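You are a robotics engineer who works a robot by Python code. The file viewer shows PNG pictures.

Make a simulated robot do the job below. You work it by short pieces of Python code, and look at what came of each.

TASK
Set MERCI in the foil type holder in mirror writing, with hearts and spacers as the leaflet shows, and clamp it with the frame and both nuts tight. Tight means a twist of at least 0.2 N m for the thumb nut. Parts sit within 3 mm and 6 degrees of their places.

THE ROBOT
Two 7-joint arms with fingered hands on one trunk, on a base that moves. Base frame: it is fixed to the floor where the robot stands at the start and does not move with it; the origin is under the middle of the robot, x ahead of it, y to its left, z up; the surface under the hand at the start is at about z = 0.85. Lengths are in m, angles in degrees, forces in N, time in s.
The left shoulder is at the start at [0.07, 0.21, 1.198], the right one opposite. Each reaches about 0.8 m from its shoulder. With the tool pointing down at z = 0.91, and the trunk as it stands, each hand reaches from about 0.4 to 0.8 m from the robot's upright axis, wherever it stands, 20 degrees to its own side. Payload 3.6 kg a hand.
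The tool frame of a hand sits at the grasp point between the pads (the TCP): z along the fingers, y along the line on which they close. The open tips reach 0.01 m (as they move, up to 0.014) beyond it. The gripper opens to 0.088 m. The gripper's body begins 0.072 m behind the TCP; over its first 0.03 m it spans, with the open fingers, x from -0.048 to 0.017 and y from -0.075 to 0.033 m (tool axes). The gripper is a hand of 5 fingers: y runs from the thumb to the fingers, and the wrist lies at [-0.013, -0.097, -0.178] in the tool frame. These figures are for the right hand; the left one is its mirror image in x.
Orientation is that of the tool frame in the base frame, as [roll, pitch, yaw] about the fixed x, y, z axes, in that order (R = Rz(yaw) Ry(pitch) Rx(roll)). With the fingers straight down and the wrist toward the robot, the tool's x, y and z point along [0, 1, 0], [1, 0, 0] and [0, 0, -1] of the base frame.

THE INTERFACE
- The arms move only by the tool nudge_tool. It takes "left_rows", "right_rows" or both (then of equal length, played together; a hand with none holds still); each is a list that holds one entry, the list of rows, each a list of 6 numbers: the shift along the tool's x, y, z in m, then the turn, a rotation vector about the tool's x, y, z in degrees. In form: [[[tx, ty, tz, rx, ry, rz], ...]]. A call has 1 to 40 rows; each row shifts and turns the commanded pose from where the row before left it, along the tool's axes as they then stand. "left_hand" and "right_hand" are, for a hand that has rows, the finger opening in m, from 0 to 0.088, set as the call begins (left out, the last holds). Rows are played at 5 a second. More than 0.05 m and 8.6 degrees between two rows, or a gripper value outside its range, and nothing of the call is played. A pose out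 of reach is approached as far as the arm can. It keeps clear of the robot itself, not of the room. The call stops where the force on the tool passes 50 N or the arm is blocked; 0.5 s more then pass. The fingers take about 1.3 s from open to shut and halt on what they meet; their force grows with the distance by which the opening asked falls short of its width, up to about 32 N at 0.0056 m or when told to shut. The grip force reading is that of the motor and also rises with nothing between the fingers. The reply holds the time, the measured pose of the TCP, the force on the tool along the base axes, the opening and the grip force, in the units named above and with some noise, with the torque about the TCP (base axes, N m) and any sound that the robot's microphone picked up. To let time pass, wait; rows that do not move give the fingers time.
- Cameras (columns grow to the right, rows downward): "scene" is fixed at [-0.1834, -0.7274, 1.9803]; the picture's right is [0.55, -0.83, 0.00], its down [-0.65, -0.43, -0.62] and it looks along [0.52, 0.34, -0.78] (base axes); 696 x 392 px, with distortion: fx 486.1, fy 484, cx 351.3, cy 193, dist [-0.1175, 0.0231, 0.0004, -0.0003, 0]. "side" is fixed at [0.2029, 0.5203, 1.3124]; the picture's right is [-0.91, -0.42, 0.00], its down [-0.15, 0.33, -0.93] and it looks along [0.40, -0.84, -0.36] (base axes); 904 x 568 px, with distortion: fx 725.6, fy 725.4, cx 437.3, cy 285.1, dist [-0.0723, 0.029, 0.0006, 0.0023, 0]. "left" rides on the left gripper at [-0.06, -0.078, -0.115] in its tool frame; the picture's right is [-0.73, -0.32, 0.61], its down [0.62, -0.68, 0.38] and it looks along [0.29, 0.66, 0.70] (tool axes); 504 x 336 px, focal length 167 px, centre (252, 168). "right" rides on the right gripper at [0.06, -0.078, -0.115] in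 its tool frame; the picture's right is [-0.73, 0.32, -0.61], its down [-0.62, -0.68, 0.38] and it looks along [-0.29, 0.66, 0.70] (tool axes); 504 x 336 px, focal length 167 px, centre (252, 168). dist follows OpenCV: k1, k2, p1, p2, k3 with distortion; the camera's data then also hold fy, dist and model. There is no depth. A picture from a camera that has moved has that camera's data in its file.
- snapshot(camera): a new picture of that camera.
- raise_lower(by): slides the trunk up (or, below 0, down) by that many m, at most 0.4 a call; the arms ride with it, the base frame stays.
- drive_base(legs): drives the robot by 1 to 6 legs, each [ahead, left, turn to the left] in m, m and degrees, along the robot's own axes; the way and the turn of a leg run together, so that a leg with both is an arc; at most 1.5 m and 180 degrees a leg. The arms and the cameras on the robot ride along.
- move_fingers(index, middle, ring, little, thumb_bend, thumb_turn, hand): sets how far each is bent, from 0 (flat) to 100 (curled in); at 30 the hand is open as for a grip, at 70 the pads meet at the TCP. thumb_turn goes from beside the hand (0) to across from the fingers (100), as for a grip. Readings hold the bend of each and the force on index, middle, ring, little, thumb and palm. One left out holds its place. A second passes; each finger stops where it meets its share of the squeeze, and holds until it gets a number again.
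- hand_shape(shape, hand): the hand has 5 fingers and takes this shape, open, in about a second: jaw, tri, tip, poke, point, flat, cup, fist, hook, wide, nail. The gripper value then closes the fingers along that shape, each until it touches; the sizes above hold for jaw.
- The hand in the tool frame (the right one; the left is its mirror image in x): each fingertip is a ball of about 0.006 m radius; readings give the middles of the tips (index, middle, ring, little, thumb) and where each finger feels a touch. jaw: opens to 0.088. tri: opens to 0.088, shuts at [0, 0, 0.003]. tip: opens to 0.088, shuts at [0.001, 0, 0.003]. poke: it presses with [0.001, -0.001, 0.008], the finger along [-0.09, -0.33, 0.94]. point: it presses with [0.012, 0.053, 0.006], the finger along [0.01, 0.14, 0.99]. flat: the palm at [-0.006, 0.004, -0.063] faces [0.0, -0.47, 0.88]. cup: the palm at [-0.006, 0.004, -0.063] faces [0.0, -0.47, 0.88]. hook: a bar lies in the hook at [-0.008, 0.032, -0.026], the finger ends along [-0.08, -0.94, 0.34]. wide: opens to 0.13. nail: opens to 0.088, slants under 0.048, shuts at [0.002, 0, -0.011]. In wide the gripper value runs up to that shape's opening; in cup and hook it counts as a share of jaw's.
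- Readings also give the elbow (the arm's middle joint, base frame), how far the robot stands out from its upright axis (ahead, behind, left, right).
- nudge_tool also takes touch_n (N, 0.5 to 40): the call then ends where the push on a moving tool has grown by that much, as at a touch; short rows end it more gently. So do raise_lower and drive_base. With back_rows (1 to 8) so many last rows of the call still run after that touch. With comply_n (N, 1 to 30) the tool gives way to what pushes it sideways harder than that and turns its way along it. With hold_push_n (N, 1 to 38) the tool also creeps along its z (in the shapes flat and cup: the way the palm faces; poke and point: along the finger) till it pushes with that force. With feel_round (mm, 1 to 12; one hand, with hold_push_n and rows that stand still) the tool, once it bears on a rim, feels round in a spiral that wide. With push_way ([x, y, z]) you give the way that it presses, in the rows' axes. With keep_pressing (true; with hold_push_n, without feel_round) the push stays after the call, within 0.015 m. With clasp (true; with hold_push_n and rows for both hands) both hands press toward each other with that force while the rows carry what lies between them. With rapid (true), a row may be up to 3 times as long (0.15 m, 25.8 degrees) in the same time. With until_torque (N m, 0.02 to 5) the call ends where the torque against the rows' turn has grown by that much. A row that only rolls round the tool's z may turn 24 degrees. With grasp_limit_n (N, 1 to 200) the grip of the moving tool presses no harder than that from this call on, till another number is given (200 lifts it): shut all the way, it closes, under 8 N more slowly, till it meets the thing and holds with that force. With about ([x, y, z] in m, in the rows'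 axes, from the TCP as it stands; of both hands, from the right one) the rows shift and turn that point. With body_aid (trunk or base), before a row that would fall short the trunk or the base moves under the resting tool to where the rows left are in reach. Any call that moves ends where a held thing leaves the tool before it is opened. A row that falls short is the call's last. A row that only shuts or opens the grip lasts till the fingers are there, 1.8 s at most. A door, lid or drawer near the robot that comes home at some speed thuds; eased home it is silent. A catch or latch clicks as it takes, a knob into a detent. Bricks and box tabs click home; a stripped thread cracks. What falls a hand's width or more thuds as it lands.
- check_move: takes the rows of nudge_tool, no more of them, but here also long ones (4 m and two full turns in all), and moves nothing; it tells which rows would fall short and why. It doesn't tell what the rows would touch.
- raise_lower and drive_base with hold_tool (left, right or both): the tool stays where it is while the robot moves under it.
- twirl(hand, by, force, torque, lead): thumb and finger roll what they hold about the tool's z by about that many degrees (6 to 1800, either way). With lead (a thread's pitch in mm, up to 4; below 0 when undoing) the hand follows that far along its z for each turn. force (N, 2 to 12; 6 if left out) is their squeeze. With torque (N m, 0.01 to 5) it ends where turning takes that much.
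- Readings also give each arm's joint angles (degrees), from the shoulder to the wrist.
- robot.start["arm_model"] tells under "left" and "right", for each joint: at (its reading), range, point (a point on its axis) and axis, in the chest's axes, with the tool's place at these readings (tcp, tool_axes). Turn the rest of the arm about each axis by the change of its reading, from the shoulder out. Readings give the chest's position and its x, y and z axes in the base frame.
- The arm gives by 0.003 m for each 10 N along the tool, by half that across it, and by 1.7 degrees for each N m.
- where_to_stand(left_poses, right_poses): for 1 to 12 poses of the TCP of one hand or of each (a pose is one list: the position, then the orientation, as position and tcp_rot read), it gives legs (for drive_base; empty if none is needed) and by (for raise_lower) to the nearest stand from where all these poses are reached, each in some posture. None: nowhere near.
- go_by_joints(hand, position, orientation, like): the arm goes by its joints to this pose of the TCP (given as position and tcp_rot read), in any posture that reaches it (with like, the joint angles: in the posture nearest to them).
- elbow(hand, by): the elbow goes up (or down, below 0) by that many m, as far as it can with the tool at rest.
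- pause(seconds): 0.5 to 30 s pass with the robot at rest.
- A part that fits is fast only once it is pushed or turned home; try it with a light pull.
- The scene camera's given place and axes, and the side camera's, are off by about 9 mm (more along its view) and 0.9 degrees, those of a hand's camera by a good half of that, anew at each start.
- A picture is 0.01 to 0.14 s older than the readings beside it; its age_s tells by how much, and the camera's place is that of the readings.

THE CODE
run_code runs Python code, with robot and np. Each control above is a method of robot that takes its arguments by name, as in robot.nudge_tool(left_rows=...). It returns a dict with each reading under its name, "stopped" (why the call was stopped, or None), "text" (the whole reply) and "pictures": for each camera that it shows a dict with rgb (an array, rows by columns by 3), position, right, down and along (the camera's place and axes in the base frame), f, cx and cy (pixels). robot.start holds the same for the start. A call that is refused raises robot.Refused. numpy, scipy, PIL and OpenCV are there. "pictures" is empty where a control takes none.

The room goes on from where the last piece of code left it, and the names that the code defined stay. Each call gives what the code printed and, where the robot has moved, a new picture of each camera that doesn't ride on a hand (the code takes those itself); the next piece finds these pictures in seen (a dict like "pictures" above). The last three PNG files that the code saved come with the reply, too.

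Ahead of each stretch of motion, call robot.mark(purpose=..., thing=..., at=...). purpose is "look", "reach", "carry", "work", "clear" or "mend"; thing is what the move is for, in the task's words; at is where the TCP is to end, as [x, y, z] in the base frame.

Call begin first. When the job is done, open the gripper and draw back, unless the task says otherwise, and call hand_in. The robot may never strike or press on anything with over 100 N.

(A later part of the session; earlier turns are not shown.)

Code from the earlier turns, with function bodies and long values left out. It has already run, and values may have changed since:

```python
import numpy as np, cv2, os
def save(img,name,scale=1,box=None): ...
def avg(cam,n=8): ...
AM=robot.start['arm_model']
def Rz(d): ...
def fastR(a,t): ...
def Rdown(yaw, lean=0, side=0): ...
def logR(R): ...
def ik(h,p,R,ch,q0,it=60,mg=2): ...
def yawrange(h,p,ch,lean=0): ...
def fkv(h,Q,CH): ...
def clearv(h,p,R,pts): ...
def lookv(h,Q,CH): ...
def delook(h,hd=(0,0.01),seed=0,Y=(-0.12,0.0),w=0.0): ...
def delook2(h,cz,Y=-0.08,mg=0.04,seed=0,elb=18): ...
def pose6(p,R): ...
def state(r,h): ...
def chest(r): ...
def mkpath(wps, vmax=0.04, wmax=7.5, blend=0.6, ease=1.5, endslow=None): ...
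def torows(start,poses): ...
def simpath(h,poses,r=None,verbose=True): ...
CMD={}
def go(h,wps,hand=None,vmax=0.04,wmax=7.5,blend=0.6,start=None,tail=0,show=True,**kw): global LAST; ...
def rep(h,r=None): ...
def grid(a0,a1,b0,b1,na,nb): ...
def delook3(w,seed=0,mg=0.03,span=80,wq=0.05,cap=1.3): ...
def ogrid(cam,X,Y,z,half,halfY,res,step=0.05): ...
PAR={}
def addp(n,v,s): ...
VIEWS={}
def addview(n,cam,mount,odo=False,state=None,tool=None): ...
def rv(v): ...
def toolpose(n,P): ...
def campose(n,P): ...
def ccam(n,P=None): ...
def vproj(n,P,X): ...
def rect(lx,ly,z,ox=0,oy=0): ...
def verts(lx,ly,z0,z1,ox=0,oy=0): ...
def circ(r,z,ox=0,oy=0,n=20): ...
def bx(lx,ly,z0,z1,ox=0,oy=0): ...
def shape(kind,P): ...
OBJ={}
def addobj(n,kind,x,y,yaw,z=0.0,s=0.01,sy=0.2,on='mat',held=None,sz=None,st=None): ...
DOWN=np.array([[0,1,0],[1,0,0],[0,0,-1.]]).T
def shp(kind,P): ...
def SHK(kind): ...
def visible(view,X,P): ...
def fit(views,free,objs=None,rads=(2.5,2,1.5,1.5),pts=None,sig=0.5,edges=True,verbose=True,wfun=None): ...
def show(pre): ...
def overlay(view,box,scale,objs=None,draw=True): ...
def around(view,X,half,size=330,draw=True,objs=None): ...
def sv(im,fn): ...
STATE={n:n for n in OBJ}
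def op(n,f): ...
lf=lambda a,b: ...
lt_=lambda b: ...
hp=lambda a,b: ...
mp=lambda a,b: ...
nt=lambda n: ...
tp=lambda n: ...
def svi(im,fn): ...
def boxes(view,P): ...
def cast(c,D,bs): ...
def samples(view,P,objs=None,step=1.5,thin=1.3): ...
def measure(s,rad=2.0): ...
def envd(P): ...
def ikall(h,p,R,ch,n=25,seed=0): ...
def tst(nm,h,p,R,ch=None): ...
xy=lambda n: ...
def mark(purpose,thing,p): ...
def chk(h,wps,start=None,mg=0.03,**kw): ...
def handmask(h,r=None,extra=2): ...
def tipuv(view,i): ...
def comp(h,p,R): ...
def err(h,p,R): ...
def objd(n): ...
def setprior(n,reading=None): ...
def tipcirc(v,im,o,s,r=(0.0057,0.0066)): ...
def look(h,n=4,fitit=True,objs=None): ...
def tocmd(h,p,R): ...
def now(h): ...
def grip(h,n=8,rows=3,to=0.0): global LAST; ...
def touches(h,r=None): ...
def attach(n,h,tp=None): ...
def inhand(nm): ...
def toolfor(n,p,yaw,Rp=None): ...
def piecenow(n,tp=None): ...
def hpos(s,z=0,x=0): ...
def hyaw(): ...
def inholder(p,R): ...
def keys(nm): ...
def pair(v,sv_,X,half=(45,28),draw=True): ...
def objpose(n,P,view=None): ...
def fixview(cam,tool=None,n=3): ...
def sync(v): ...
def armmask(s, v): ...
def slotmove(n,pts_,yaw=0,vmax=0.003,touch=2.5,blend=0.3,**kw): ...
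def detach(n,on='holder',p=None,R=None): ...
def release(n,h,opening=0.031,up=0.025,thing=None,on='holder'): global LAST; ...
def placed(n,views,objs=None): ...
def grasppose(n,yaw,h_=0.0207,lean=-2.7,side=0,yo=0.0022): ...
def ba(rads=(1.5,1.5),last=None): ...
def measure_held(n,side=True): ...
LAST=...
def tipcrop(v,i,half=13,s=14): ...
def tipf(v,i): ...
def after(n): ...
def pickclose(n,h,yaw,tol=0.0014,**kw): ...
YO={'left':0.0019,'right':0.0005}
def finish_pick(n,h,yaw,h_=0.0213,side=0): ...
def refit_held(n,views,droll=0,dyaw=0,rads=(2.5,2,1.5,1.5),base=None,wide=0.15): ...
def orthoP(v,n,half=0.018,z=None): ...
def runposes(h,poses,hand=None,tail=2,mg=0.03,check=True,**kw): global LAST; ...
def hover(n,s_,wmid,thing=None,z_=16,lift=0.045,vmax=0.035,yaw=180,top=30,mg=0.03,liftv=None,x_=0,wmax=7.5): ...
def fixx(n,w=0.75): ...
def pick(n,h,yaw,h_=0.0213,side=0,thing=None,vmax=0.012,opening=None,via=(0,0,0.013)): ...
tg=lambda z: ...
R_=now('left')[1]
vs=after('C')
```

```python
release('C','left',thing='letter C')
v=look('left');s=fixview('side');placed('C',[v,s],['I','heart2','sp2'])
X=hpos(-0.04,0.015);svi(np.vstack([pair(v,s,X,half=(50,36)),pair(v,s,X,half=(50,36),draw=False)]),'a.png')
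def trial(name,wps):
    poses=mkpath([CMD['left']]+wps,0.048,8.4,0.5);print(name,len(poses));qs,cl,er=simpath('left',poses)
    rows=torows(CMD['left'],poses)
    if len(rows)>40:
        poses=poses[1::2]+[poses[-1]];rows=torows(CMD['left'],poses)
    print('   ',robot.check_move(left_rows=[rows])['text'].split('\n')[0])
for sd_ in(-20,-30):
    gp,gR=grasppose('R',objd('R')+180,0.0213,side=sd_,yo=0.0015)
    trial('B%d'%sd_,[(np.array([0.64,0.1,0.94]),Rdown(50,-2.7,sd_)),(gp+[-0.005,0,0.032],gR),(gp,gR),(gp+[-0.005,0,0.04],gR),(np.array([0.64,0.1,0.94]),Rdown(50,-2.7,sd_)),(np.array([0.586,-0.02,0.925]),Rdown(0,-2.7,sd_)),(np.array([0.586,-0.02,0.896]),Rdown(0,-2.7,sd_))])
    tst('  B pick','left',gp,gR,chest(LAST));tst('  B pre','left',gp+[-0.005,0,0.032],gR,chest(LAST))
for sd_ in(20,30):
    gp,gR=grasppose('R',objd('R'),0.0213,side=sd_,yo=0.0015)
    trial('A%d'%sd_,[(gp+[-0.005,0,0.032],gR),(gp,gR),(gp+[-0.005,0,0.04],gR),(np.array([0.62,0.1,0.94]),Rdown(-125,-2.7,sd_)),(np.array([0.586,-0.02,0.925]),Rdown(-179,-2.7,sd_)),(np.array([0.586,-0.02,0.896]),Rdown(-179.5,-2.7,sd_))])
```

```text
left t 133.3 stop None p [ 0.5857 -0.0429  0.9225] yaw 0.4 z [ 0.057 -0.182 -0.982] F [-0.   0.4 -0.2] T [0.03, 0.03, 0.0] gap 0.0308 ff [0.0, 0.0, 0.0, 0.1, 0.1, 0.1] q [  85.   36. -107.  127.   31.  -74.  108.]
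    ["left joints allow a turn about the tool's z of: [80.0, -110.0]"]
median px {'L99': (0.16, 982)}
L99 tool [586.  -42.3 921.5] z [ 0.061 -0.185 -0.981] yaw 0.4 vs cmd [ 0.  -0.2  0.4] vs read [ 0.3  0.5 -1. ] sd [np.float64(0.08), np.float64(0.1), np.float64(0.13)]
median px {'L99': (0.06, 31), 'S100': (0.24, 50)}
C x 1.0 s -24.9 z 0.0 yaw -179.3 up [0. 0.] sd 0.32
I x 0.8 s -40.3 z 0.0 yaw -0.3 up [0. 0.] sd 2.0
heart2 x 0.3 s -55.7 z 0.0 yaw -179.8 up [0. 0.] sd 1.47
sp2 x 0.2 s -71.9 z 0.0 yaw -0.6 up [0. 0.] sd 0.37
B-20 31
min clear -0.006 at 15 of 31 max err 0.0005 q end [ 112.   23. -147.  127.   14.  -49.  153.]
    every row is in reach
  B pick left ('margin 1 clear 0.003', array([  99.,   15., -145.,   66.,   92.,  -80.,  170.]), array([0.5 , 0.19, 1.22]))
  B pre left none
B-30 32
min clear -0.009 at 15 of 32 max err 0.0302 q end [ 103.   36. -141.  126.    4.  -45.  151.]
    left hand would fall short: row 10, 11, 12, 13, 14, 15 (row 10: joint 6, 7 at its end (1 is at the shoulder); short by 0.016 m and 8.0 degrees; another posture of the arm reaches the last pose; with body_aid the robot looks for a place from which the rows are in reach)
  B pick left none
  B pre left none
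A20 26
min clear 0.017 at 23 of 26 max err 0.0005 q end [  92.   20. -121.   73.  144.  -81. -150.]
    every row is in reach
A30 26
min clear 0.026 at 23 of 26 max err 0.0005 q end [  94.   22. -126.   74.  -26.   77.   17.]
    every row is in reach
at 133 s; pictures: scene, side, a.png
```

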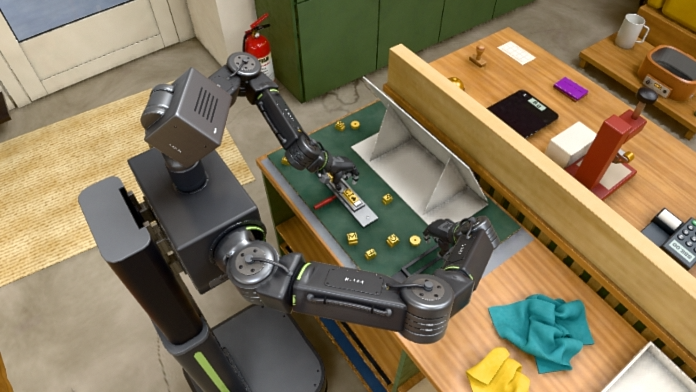

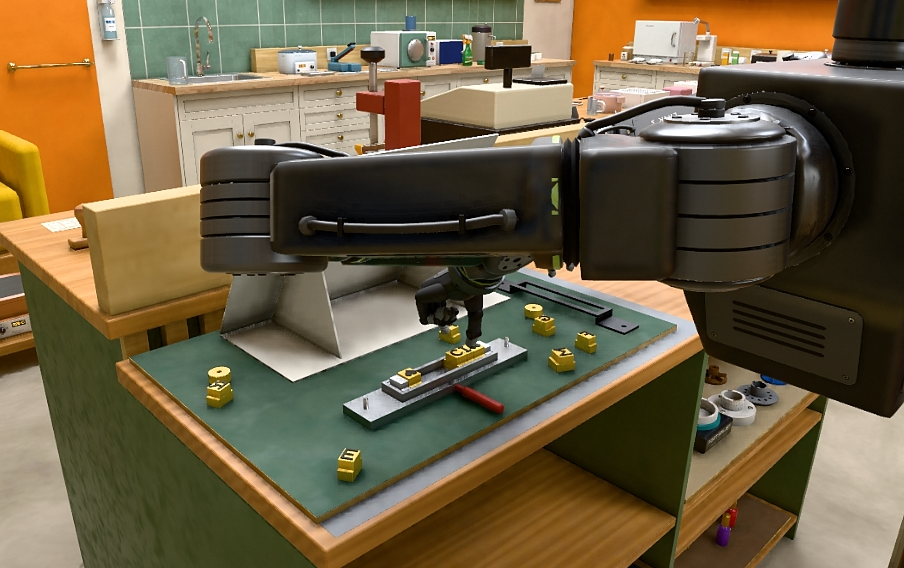

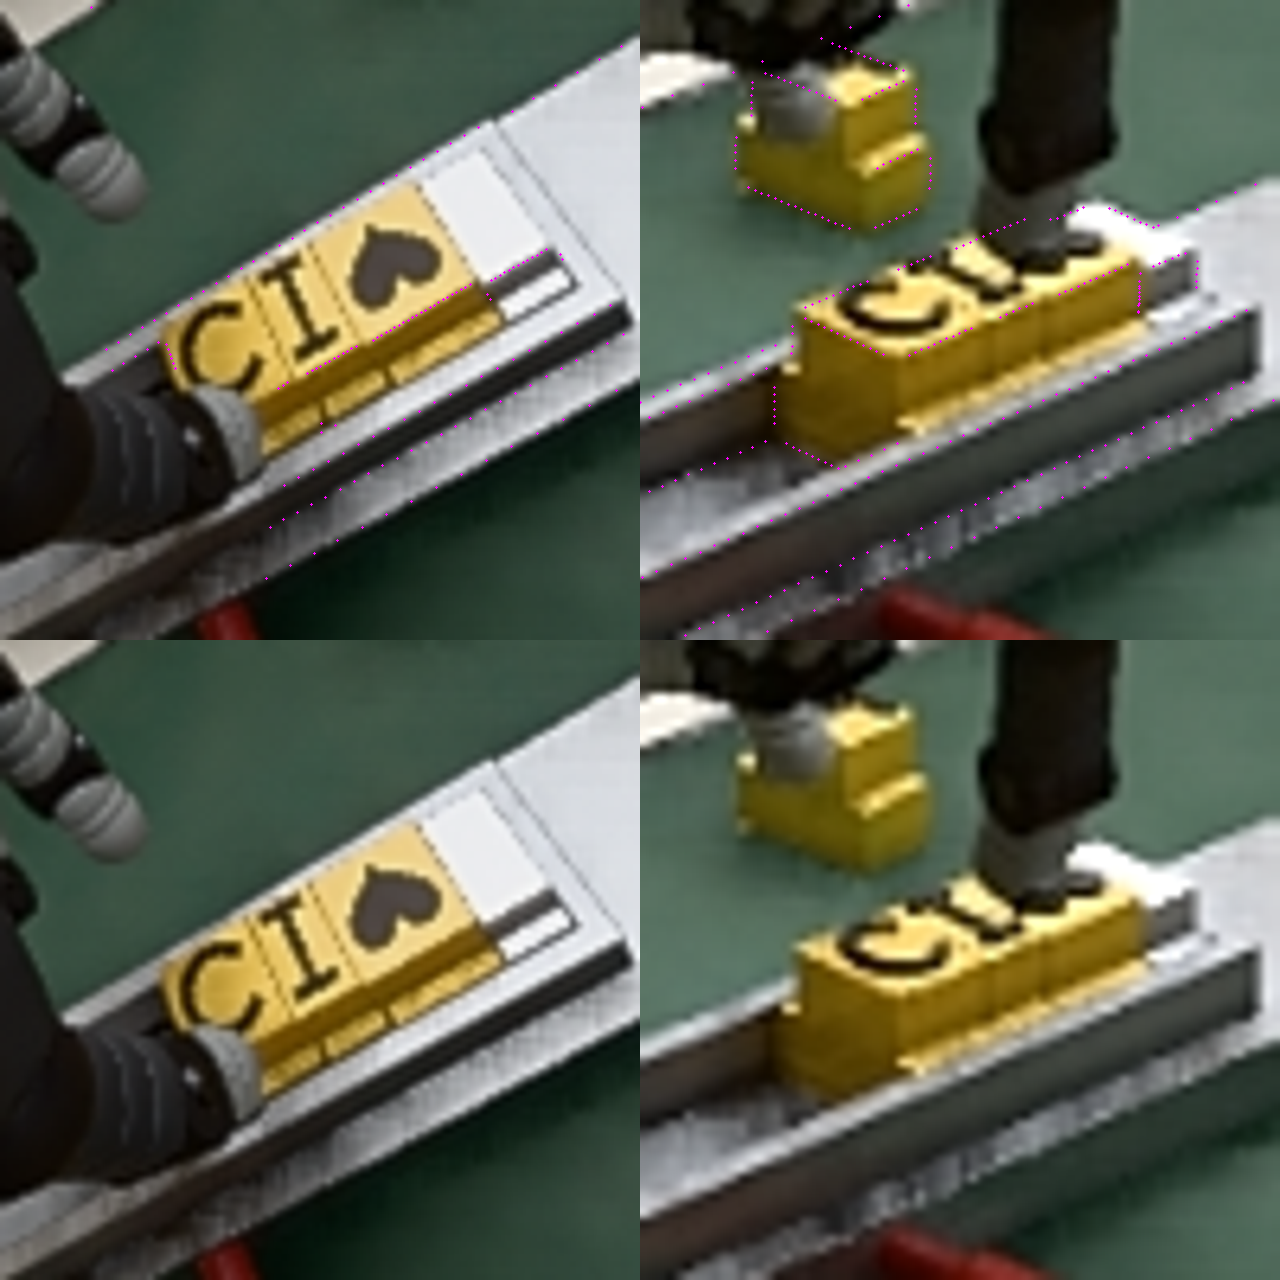

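```python
import inspect
import types
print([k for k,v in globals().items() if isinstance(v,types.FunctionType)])
print(STATE)
print({k:(OBJ[k].get('held'),OBJ[k].get('on')) for k in OBJ})
print(LAST['text'])
a=avg('scene',4);b=avg('side',4)
save(a['rgb'],'sc.png',2);save(b['rgb'],'sd.png',1.5)
```

```text
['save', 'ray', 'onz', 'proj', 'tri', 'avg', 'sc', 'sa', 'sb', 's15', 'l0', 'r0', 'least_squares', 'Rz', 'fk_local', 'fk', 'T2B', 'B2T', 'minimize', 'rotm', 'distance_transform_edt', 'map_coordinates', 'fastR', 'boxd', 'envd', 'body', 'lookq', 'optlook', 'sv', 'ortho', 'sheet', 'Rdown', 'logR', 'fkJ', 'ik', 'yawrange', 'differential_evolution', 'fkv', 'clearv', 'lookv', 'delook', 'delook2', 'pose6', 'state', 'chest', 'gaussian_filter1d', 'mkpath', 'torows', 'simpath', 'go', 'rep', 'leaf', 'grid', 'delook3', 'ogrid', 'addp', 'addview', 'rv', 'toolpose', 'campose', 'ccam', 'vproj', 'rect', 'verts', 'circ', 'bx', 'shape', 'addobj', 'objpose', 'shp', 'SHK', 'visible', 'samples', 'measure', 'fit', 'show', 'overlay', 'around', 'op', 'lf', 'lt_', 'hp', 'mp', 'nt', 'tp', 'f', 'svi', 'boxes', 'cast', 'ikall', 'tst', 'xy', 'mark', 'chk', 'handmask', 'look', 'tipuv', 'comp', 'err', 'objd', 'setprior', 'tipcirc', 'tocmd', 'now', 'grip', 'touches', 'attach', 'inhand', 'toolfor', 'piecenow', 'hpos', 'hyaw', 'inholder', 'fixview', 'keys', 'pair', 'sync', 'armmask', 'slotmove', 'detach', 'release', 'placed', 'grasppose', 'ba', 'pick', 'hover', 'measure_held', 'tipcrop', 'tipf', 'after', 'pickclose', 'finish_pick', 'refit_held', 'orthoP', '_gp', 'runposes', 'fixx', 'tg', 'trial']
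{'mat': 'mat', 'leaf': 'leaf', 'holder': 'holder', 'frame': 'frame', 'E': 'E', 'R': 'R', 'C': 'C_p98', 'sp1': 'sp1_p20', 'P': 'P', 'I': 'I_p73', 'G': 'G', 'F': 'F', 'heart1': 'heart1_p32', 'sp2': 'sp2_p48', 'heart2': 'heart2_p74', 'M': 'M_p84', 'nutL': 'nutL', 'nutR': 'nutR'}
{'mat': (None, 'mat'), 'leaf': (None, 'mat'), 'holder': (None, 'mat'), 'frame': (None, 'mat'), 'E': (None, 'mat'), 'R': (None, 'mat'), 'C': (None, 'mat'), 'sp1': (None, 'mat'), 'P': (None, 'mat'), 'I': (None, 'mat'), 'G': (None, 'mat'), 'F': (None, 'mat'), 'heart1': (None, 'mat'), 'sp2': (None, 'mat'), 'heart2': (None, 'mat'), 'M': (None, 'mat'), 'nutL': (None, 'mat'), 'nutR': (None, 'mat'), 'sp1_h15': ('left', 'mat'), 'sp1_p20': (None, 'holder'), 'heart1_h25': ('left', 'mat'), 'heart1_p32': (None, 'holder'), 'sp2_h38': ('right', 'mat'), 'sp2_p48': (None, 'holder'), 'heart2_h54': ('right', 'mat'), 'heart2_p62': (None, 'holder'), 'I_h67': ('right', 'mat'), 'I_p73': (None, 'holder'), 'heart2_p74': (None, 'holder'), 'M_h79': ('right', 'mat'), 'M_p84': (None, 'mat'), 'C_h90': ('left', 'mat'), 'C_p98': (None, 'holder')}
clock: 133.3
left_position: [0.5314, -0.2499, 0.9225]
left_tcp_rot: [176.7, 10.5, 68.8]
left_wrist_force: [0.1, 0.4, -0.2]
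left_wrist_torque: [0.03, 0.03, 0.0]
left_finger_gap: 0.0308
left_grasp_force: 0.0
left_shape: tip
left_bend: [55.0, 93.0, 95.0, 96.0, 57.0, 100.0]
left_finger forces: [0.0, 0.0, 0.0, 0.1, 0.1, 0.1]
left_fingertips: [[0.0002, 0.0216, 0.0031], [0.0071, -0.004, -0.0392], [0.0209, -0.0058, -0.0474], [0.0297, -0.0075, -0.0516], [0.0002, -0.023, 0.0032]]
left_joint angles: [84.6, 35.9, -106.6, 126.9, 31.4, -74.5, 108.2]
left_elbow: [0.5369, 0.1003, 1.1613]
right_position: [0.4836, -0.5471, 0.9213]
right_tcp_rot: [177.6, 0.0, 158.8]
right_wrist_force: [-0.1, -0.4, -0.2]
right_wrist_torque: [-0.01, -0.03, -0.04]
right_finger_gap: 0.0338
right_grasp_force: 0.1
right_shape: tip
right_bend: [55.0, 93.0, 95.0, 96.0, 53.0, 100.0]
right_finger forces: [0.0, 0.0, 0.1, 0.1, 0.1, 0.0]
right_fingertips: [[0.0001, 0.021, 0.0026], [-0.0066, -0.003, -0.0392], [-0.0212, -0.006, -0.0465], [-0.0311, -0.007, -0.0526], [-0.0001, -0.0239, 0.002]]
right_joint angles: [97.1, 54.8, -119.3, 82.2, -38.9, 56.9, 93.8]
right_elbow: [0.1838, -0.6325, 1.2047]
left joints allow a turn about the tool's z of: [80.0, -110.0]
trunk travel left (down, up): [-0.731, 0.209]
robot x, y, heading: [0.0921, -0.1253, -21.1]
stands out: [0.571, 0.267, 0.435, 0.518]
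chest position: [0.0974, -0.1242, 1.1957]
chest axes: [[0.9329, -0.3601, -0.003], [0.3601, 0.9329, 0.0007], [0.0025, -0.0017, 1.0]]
at 133 s; pictures: sc.png, sd.png
```

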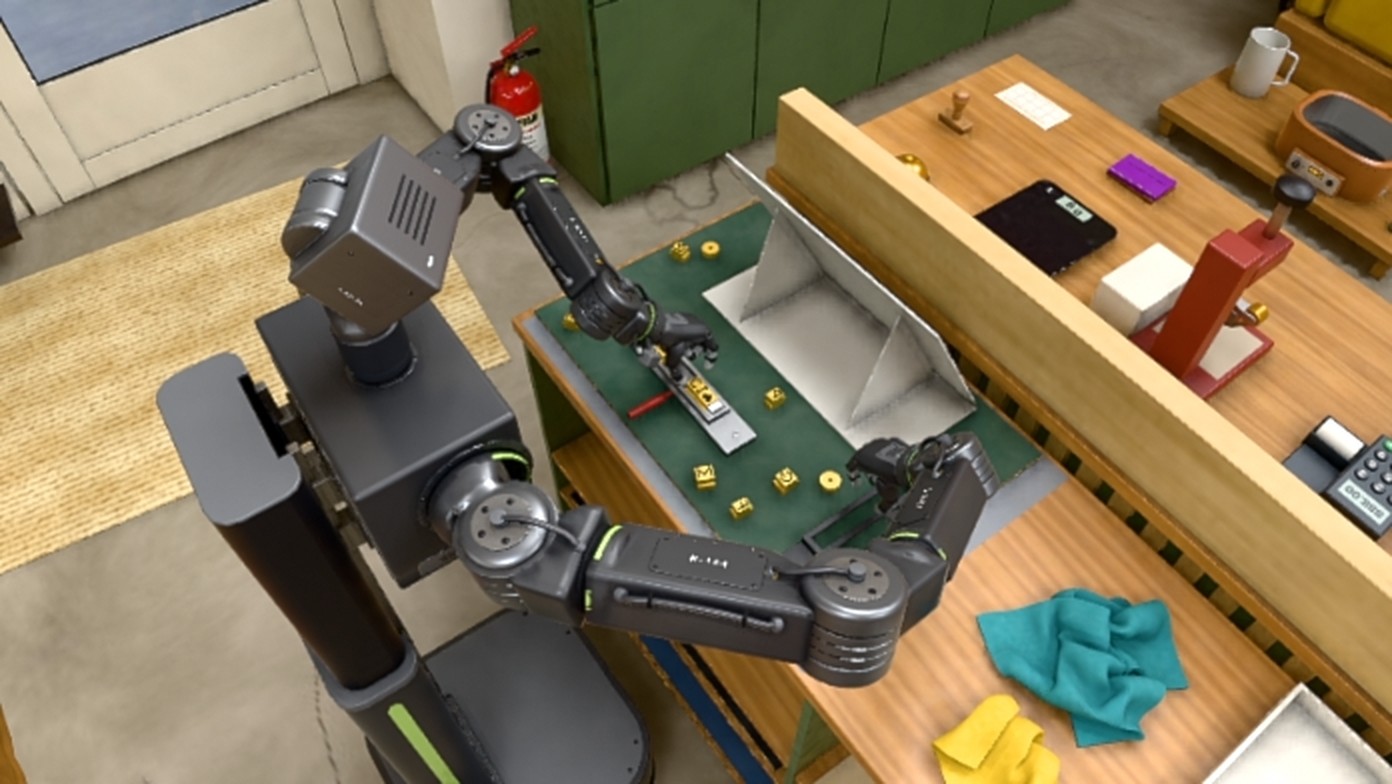

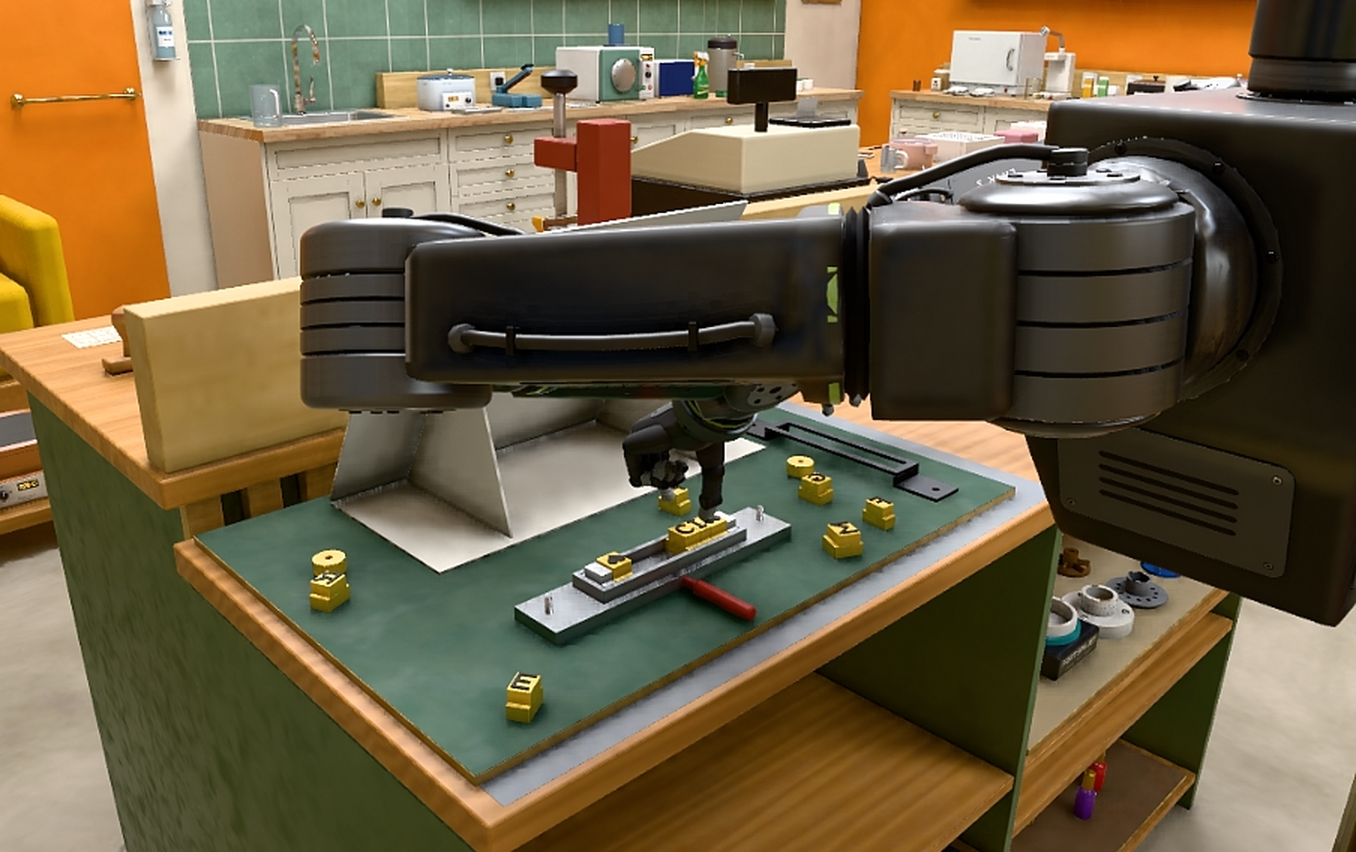

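```python
show('t.');show('R');show('E');show(STATE['M'])
for n in ['sp1','heart1','C','I','heart2','sp2']:
    print(n,inholder(*objpose(STATE[n],PAR)))
print({k:round(v*1000,2) for k,v in PAR.items() if k.endswith('.w')})
print(AM['left']['range'])
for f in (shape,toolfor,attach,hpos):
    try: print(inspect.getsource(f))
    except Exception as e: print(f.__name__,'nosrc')
yR=objd('R');print(yR)
p0,R0=CMD['left']
for sd_pick,sd_place in [(0,0),(10,0),(-10,0)]:
    gp,gR=grasppose('R',yR+90,0.0213,side=sd_pick,yo=YO['left'])
    pl=hpos(0.012,0.05);Rp=Rdown(-90,-2.7,sd_pick)
    trial(f'C side {sd_pick}',[(p0+[0,0.02,0.015],R0),(gp+[0,0,0.04],gR),(gp,gR),(gp+[0,0,0.04],gR),((gp+pl)/2+[0,0,0.03],Rdown(-33,-2.7,sd_pick)),(pl,Rp),(pl-[0,0,0.03],Rp)])
```

```text
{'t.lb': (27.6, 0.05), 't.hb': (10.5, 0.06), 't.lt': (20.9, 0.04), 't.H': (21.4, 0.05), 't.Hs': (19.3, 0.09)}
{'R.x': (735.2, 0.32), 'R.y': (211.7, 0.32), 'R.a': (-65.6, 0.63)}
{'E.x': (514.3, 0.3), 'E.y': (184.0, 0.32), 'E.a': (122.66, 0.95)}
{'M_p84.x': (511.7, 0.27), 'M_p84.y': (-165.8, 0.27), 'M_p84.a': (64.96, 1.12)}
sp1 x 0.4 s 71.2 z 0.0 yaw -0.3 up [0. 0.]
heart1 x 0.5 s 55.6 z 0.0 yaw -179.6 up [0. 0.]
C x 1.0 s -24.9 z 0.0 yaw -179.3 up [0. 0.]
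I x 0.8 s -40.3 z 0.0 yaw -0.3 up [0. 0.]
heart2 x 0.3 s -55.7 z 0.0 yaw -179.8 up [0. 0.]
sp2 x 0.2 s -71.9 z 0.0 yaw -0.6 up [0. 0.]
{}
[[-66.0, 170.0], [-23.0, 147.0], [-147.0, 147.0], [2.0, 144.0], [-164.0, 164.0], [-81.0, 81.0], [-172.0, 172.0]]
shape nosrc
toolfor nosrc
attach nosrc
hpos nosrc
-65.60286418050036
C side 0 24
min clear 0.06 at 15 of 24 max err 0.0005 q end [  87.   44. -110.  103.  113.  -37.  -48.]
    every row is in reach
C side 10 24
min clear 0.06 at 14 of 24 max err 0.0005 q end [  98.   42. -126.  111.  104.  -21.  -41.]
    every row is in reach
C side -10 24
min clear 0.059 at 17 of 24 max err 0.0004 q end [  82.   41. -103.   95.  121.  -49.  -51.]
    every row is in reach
at 133 s; pictures: scene, side
```

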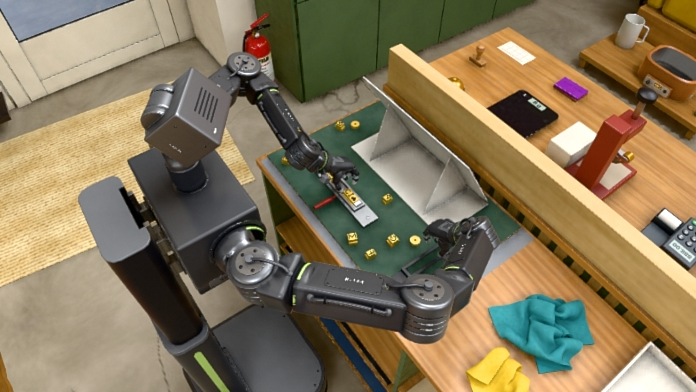

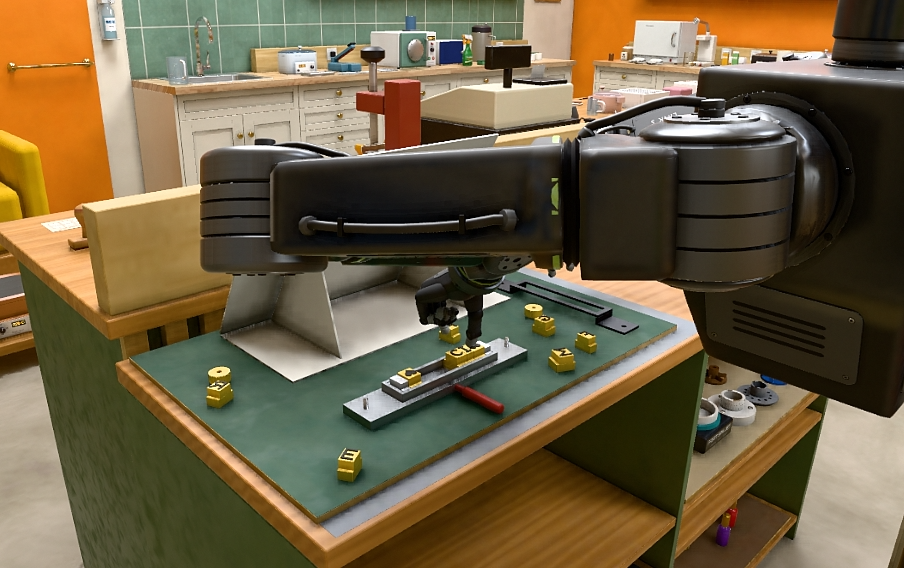

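```python
print({k:round(v*1000,2) for k,v in PAR.items() if not k.startswith('v.') and not any(k.endswith(e) for e in ('.x','.y','.a','.z','.rx','.ry'))})
print(OBJ['R'],OBJ['C_p98'])
print(shape('R',PAR) if True else '')
v=[k for k in VIEWS if k[0]=='L'];print(v)
```

```text
{'m.side.0': np.float64(2.56), 'm.side.1': np.float64(4.74), 'm.side.2': np.float64(8.56), 'm.side.3': np.float64(4.24), 'm.side.4': np.float64(0.14), 'm.side.5': np.float64(-10.06), 'm.scene.0': np.float64(-0.38), 'm.scene.1': np.float64(-2.75), 'm.scene.2': np.float64(-2.8), 'm.scene.3': np.float64(-4.95), 'm.scene.4': np.float64(4.06), 'm.scene.5': np.float64(3.49), 'm.left.0': np.float64(-0.68), 'm.left.1': np.float64(-3.35), 'm.left.2': np.float64(-6.27), 'm.left.3': np.float64(-0.58), 'm.left.4': np.float64(-1.32), 'm.left.5': np.float64(0.97), 'm.right.0': np.float64(-2.6), 'm.right.1': np.float64(3.5), 'm.right.2': np.float64(-3.33), 'm.right.3': np.float64(-5.69), 'm.right.4': np.float64(9.54), 'm.right.5': np.float64(0.32), 'z0': np.float64(860.66), 'mat.lx': np.float64(447.35), 'mat.ly': np.float64(656.94), 'leaf.lx': np.float64(192.88), 'leaf.ly': np.float64(420.85), 'leaf.t': np.float64(2.27), 'leaf.tx': np.float64(-53.71), 'leaf.tz': np.float64(264.06), 'h.W': np.float64(52.21), 'h.L': np.float64(271.59), 'h.H': np.float64(12.24), 'h.Hw': np.float64(11.83), 'h.Wo': np.float64(38.39), 'h.Lo': np.float64(164.94), 'h.Wi': np.float64(29.35), 'h.Li': np.float64(156.2), 'h.pitch': np.float64(238.0), 'h.sh': np.float64(14.0), 'f.W': np.float64(38.72), 'f.L': np.float64(270.48), 'f.t': np.float64(2.77), 'f.Lb': np.float64(175.06), 'f.T': np.float64(15.55), 'f.tb': np.float64(3.0), 'f.Wi': np.float64(22.87), 'f.Li': np.float64(157.82), 'f.r': np.float64(3.5), 'f.pitch': np.float64(238.0), 'n.r':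 np.float64(13.74), 'n.h': np.float64(14.26), 't.lb': np.float64(27.65), 't.hb': np.float64(10.53), 't.lt': np.float64(20.86), 't.H': np.float64(21.36), 't.Hs': np.float64(19.35), 'w.sp': np.float64(12.33), 'w.heart': np.float64(20.0), 'w.M': np.float64(23.8), 'w.E': np.float64(17.1), 'w.R': np.float64(19.49), 'w.C': np.float64(17.96), 'w.I': np.float64(11.89), 'w.P': np.float64(16.11), 'w.G': np.float64(20.95), 'w.F': np.float64(14.86)}
{'kind': 'R', 'on': 'mat', 'held': None} {'kind': 'C', 'on': 'holder', 'held': None}
([((np.float64(0.01043084970539454), np.float64(0.009745477959200112), np.float64(0.021361300259458062)), (np.float64(-0.01043084970539454), np.float64(0.009745477959200112), np.float64(0.021361300259458062))), ((np.float64(-0.01043084970539454), np.float64(0.009745477959200112), np.float64(0.021361300259458062)), (np.float64(-0.01043084970539454), np.float64(-0.009745477959200112), np.float64(0.021361300259458062))), ((np.float64(-0.01043084970539454), np.float64(-0.009745477959200112), np.float64(0.021361300259458062)), (np.float64(0.01043084970539454), np.float64(-0.009745477959200112), np.float64(0.021361300259458062))), ((np.float64(0.01043084970539454), np.float64(-0.009745477959200112), np.float64(0.021361300259458062)), (np.float64(0.01043084970539454), np.float64(0.009745477959200112), np.float64(0.021361300259458062))), ((np.float64(0.01043084970539454), np.float64(0.009745477959200112), np.float64(0.01052834194410067)), (np.float64(0.01043084970539454), np.float64(0.009745477959200112), np.float64(0.021361300259458062))), ((np.float64(0.01043084970539454), np.float64(-0.009745477959200112), np.float64(0.01052834194410067)), (np.float64(0.01043084970539454), np.float64(-0.009745477959200112), np.float64(0.021361300259458062))), ((np.float64(-0.01043084970539454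), np.float64(0.009745477959200112), np.float64(0.01052834194410067)), (np.float64(-0.01043084970539454), np.float64(0.009745477959200112), np.float64(0.021361300259458062))), ((np.float64(-0.01043084970539454), np.float64(-0.009745477959200112), np.float64(0.01052834194410067)), (np.float64(-0.01043084970539454), np.float64(-0.009745477959200112), np.float64(0.021361300259458062))), ((np.float64(0.013824691014203548), np.float64(0.009745477959200112), 0), (np.float64(-0.013824691014203548), np.float64(0.009745477959200112), 0)), ((np.float64(-0.013824691014203548), np.float64(0.009745477959200112), 0), (np.float64(-0.013824691014203548), np.float64(-0.009745477959200112), 0)), ((np.float64(-0.013824691014203548), np.float64(-0.009745477959200112), 0), (np.float64(0.013824691014203548), np.float64(-0.009745477959200112), 0)), ((np.float64(0.013824691014203548), np.float64(-0.009745477959200112), 0), (np.float64(0.013824691014203548), np.float64(0.009745477959200112), 0)), ((np.float64(0.013824691014203548), np.float64(0.009745477959200112), 0), (np.float64(0.013824691014203548), np.float64(0.009745477959200112), np.float64(0.01052834194410067))), ((np.float64(0.013824691014203548), np.float64(-0.009745477959200112), 0), (np.float64(0.013824691014203548), np.float64(-0.009745477959200112), np.float64(0.01052834194410067))), ((np.float64(-0.013824691014203548), np.float64(0.009745477959200112), 0), (np.float64(-0.013824691014203548), np.float64(0.009745477959200112), np.float64(0.01052834194410067))), ((np.float64(-0.013824691014203548), np.float64(-0.009745477959200112), 0), (np.float64(-0.013824691014203548), np.float64(-0.009745477959200112), np.float64(0.01052834194410067))), ((np.float64(0.013824691014203548), np.float64(0.009745477959200112), np.float64(0.01052834194410067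)), (np.float64(0.013824691014203548), np.float64(-0.009745477959200112), np.float64(0.01052834194410067))), ((np.float64(0.013824691014203548), np.float64(0.009745477959200112), np.float64(0.01052834194410067)), (np.float64(0.01043084970539454), np.float64(0.009745477959200112), np.float64(0.01052834194410067))), ((np.float64(0.013824691014203548), np.float64(-0.009745477959200112), np.float64(0.01052834194410067)), (np.float64(0.01043084970539454), np.float64(-0.009745477959200112), np.float64(0.01052834194410067))), ((np.float64(-0.013824691014203548), np.float64(0.009745477959200112), np.float64(0.01052834194410067)), (np.float64(-0.013824691014203548), np.float64(-0.009745477959200112), np.float64(0.01052834194410067))), ((np.float64(-0.013824691014203548), np.float64(0.009745477959200112), np.float64(0.01052834194410067)), (np.float64(-0.01043084970539454), np.float64(0.009745477959200112), np.float64(0.01052834194410067))), ((np.float64(-0.013824691014203548), np.float64(-0.009745477959200112), np.float64(0.01052834194410067)), (np.float64(-0.01043084970539454), np.float64(-0.009745477959200112), np.float64(0.01052834194410067)))], [((0, 0, np.float64(0.005264170972050335)), (np.float64(0.013824691014203548), np.float64(0.009745477959200112), np.float64(0.005264170972050335))), ((0, 0, np.float64(0.015944821101779368)), (np.float64(0.01043084970539454), np.float64(0.009745477959200112), np.float64(0.005416479157678697)))])
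['L0', 'L1', 'L2', 'L3', 'L11', 'L12', 'L13', 'L14', 'L16', 'L18', 'L21', 'L23', 'L24', 'L26', 'L28', 'L30', 'L33', 'L35', 'L88', 'L89', 'L91', 'L92', 'L94', 'L96', 'L99']
at 133 s; pictures: none, as the robot has not moved
```

```python
yR=objd('R')+90
gp,gR=grasppose('R',yR,0.0213,side=0,yo=YO['left'])
mark('reach','letter R',gp)
p0,R0=CMD['left']
poses=mkpath([CMD['left'],((p0+gp)/2+[-0.015,0.01,0.03],Rdown(yR/2,-2.7,-5)),(gp+[0,0,0.032],gR)],0.035,7.5,0.6)
r=runposes('left',poses,tail=2)
v=look('left');ba();show('R')
print((now('left')[0]-gp)*1000)
svi(np.hstack([orthoP(v,'R'),cv2.resize(overlay(v,(200,150,320,270),3),(360,360))]),'a.png')
save(VIEWS[v]['cam']['rgb'],'b.png',2)
```

```text
min clear 0.073 at 3 of 10 max err 0.0003 q end [  90.   51. -109.   95.   46.  -62.   87.]
left t 135.8 stop None p [0.7364 0.2143 0.9139] yaw 24.2 z [ 0.045  0.018 -0.999] F [ 0.4 -0.2  0. ] T [-0.04, -0.04, 0.02] gap 0.0308 ff [0.0, 0.0, 0.0, 0.1, 0.0, 0.1] q [  90.   52. -109.   95.   45.  -61.   86.]
    ["left joints allow a turn about the tool's z of: [40.0, -80.0]"]
median px {'L101': (0.19, 223)}
L101 tool [736.4 213.8 914. ] z [ 0.048  0.017 -0.999] yaw 24.3 vs cmd [-0.4  1.3 -0. ] vs read [ 0.  -0.6  0.1] sd [np.float64(0.15), np.float64(0.1), np.float64(0.2)]
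{'R.x': (735.2, 0.29), 'R.y': (211.8, 0.29), 'R.a': (-65.85, 0.56)}
[-0.55882309  1.23255321 32.18705621]
at 136 s; pictures: scene, side, a.png, b.png
```

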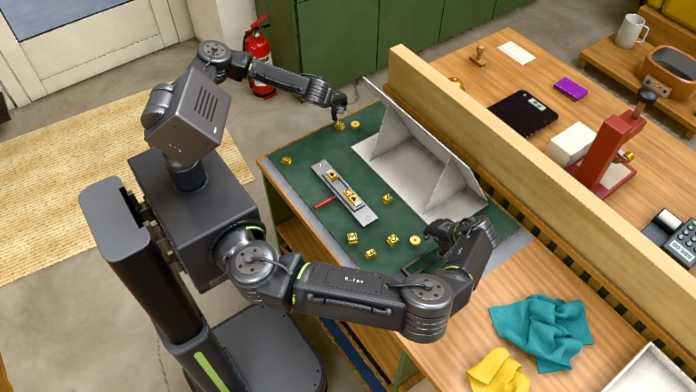

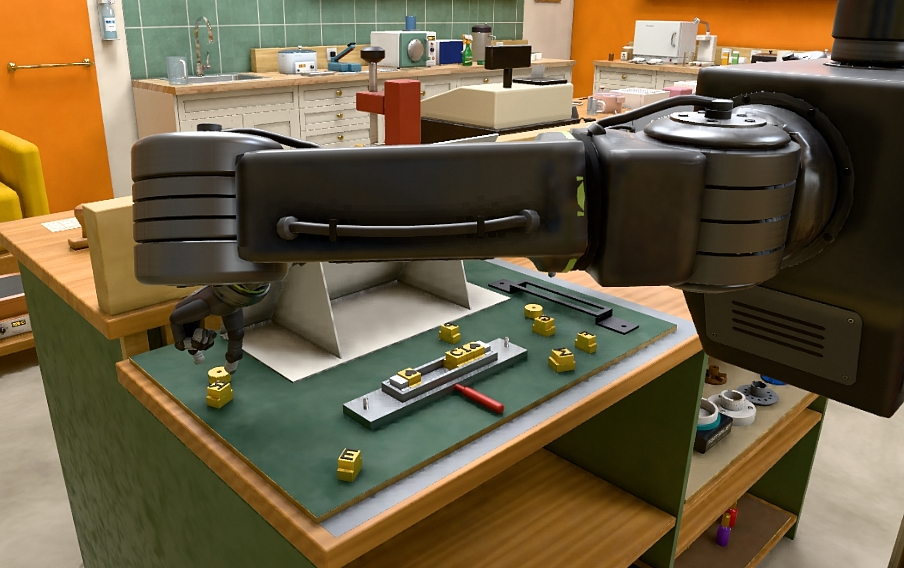

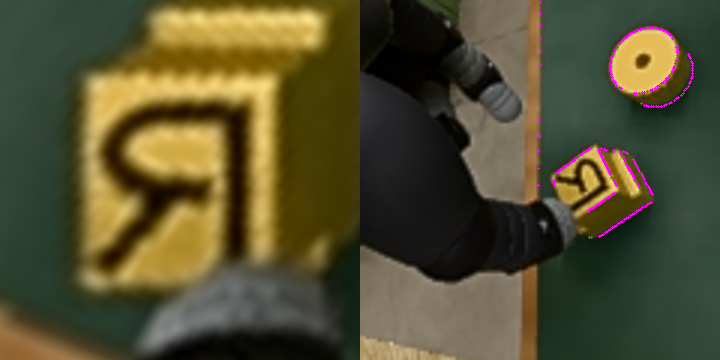

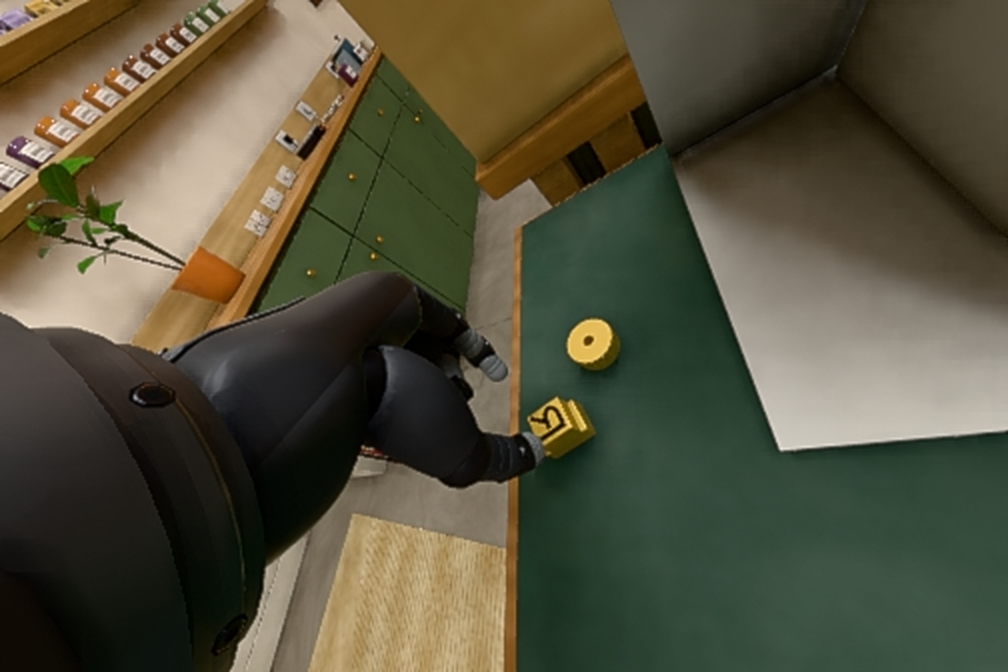

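```python
yR=objd('R')+90
ok=pickclose('R','left',yR,thing='letter R')
print(ok)
if ok:
    pl,Rl=inhand(STATE['R']);t=touches('left');print(t)
    print('touch in piece',(Rl.T@(DOWN@t[0]-pl)*1000).round(1),(Rl.T@(DOWN@t[4]-pl)*1000).round(1))
```

```text
min clear 0.082 at 0 of 4 max err 0.0002 q end [  86.   49. -110.   91.   43.  -59.   89.]
left t 137.0 stop None p [0.7375 0.2118 0.8845] yaw 24.4 z [ 0.048  0.018 -0.999] F [ 0.2  1.1 -0.1] T [0.0, -0.01, -0.01] gap 0.0308 ff [0.0, 0.0, 0.1, 0.1, 0.0, 0.1] q [  86.   50. -110.   93.   42.  -59.   89.]
    ["left joints allow a turn about the tool's z of: [40.0, -80.0]"]
median px {'L102': (0.13, 224)}
L102 tool [736.9 211.9 883.2] z [ 0.049  0.019 -0.999] yaw 24.3 vs cmd [-0.4  0.6  1.4] vs read [-0.6  0.1 -1.3] sd [np.float64(0.13), np.float64(0.08), np.float64(0.15)]
   grasp error mm (tool axes) [-0.6 -0.1 -1.2] world [ 0.1 -0.6  1.2]
left t 138.9 stop None p [0.7374 0.2118 0.8842] yaw 24.4 z [ 0.045  0.019 -0.999] F [-0.3 -0.4  0.2] T [0.01, -0.01, -0.02] gap 0.0155 ff [7.4, 0.0, 0.1, 0.0, 7.4, 0.0] q [  86.   50. -110.   93.   42.  -59.   89.]
    ["left joints allow a turn about the tool's z of: [40.0, -80.0]"]
   tips [-0.0001, 0.0133, 0.0027] [-0.0002, -0.0138, 0.0023] grip 8.5 mean [-0.1, 0.03, 0.09]
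   touch mid in piece frame mm [ 0.7  2.1 19.3] span 19.0
{'R_h103.x': (-2.8, 0.0), 'R_h103.y': (-0.0, 0.0), 'R_h103.a': (-90.17, 0.0), 'R_h103.z': (-22.5, 0.0), 'R_h103.rx': (-2.99, 0.0), 'R_h103.ry': (0.17, 0.0)}
median px {'L104': (0.12, 150)}
L104 tool [736.8 212.  883.1] z [ 0.048  0.019 -0.999] yaw 24.3 vs cmd [-0.6  0.8  1.3] vs read [-0.6  0.2 -1.1] sd [np.float64(0.19), np.float64(0.08), np.float64(0.18)]
True
[array([-0.0001,  0.0098,  0.003 ]), None, None, None, array([-0.0001, -0.0092,  0.0036])]
touch in piece [-0.  11.6 20.1] [ 0.  -7.4 18.5]
at 139 s; pictures: scene, side, g.png
```

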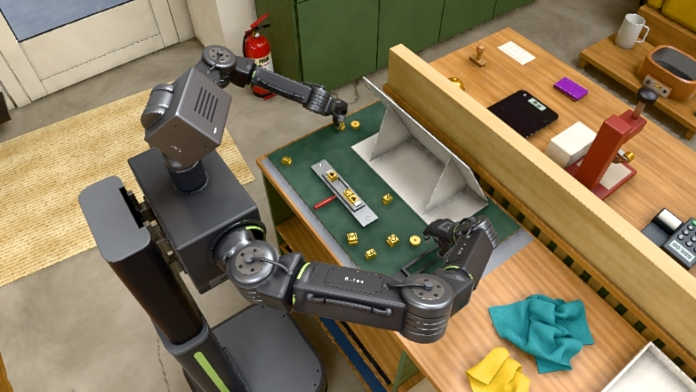

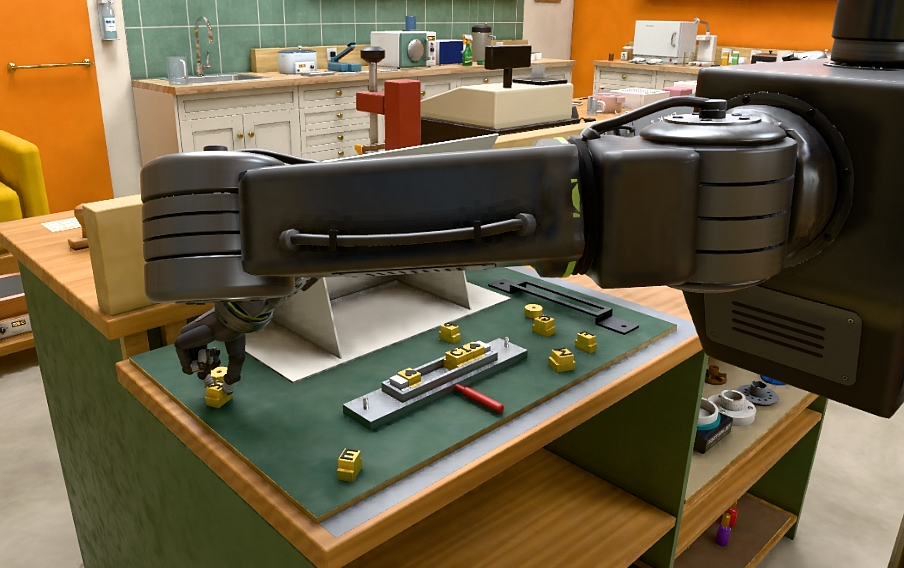

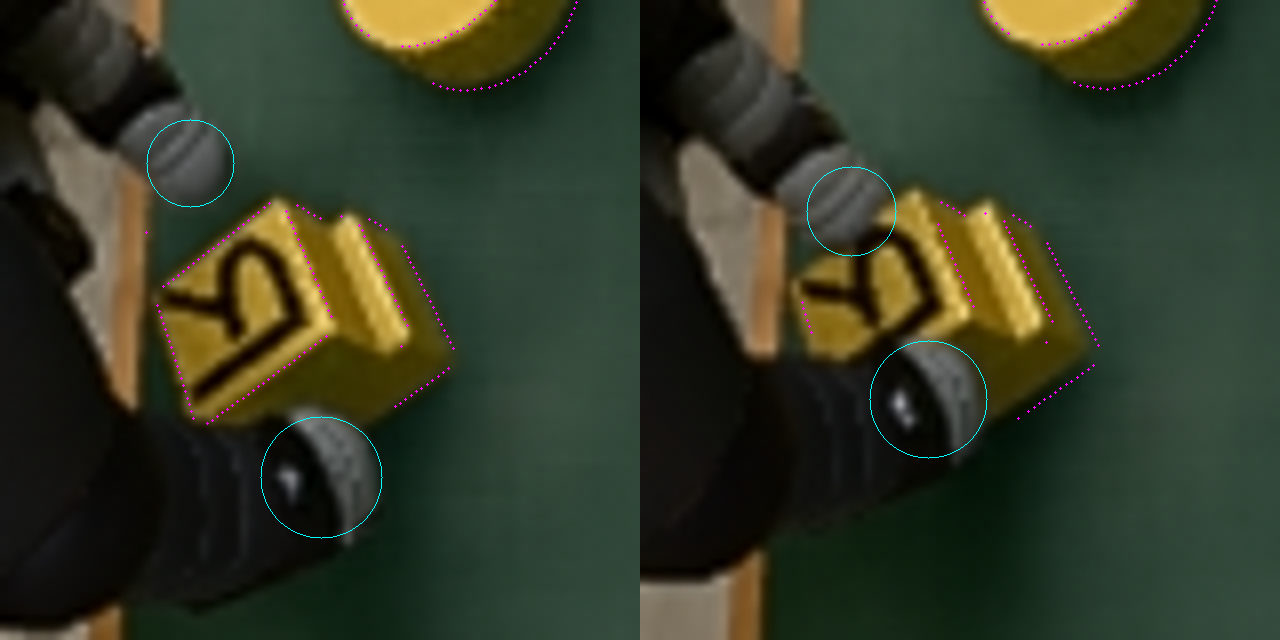

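```python
def fixy(n,w=1.0):
    nm=STATE[n];h=OBJ[nm]['held'];t=touches(h);pl,Rl=inhand(nm);q=Rl.T@(DOWN@((t[0]+t[4])/2)-pl);d=Rl[:,1]*q[1]*w
    PAR[nm+'.x']+=d[0];PAR[nm+'.y']+=d[1];PAR[nm+'.z']+=d[2];print('touch mid',(q*1000).round(1))
fixy('R');show(STATE['R']);BASE_R=inhand(STATE['R'])
def refit2(n,views,base=None,rads=(2,1.5,1.5),sg=(0.0007,0.001,0.001,0.04,0.05,0.05)):
    nm=STATE[n];pl,Rl=base or inhand(nm)
    a=np.arctan2(Rl[1,0],Rl[0,0]);r=logR(fastR((0,0,1),-a)@Rl)
    for (k,val),s_ in zip([('x',pl[0]),('y',pl[1]),('z',pl[2]),('a',a),('rx',r[0]),('ry',r[1])],sg): addp(nm+'.'+k,val,s_)
    fit(views,keys(nm),objs=[nm],rads=rads);show(nm)
s=fixview('side',{'left':'L104'});armmask(s,'L104')
refit2('R',['L104',s])
X=piecenow('R')[0]+[0,0,0.01];svi(np.vstack([pair('L104',s,X,half=(34,26)),pair('L104',s,X,half=(34,26),draw=False)]),'a.png')
print(piecenow('R'))
```

```text
touch mid [-0.   2.1 19.3]
{'R_h103.x': (-0.7, 0.0), 'R_h103.y': (-0.0, 0.0), 'R_h103.a': (-90.17, 0.0), 'R_h103.z': (-22.6, 0.0), 'R_h103.rx': (-2.99, 0.0), 'R_h103.ry': (0.17, 0.0)}
median px {'L104': (0.06, 40), 'S105': (0.21, 40)}
{'R_h103.x': (-1.2, 0.32), 'R_h103.y': (0.8, 0.28), 'R_h103.a': (-89.54, 0.98), 'R_h103.z': (-22.4, 0.19), 'R_h103.rx': (-3.1, 1.28), 'R_h103.ry': (0.79, 0.78)}
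(array([0.73645817, 0.21273118, 0.86065467]), array([[ 0.41926743,  0.90783336,  0.00730856],
       [-0.90780032,  0.41931943, -0.00835397],
       [-0.01064864, -0.00313217,  0.9999384 ]]))
at 139 s; pictures: a.png
```

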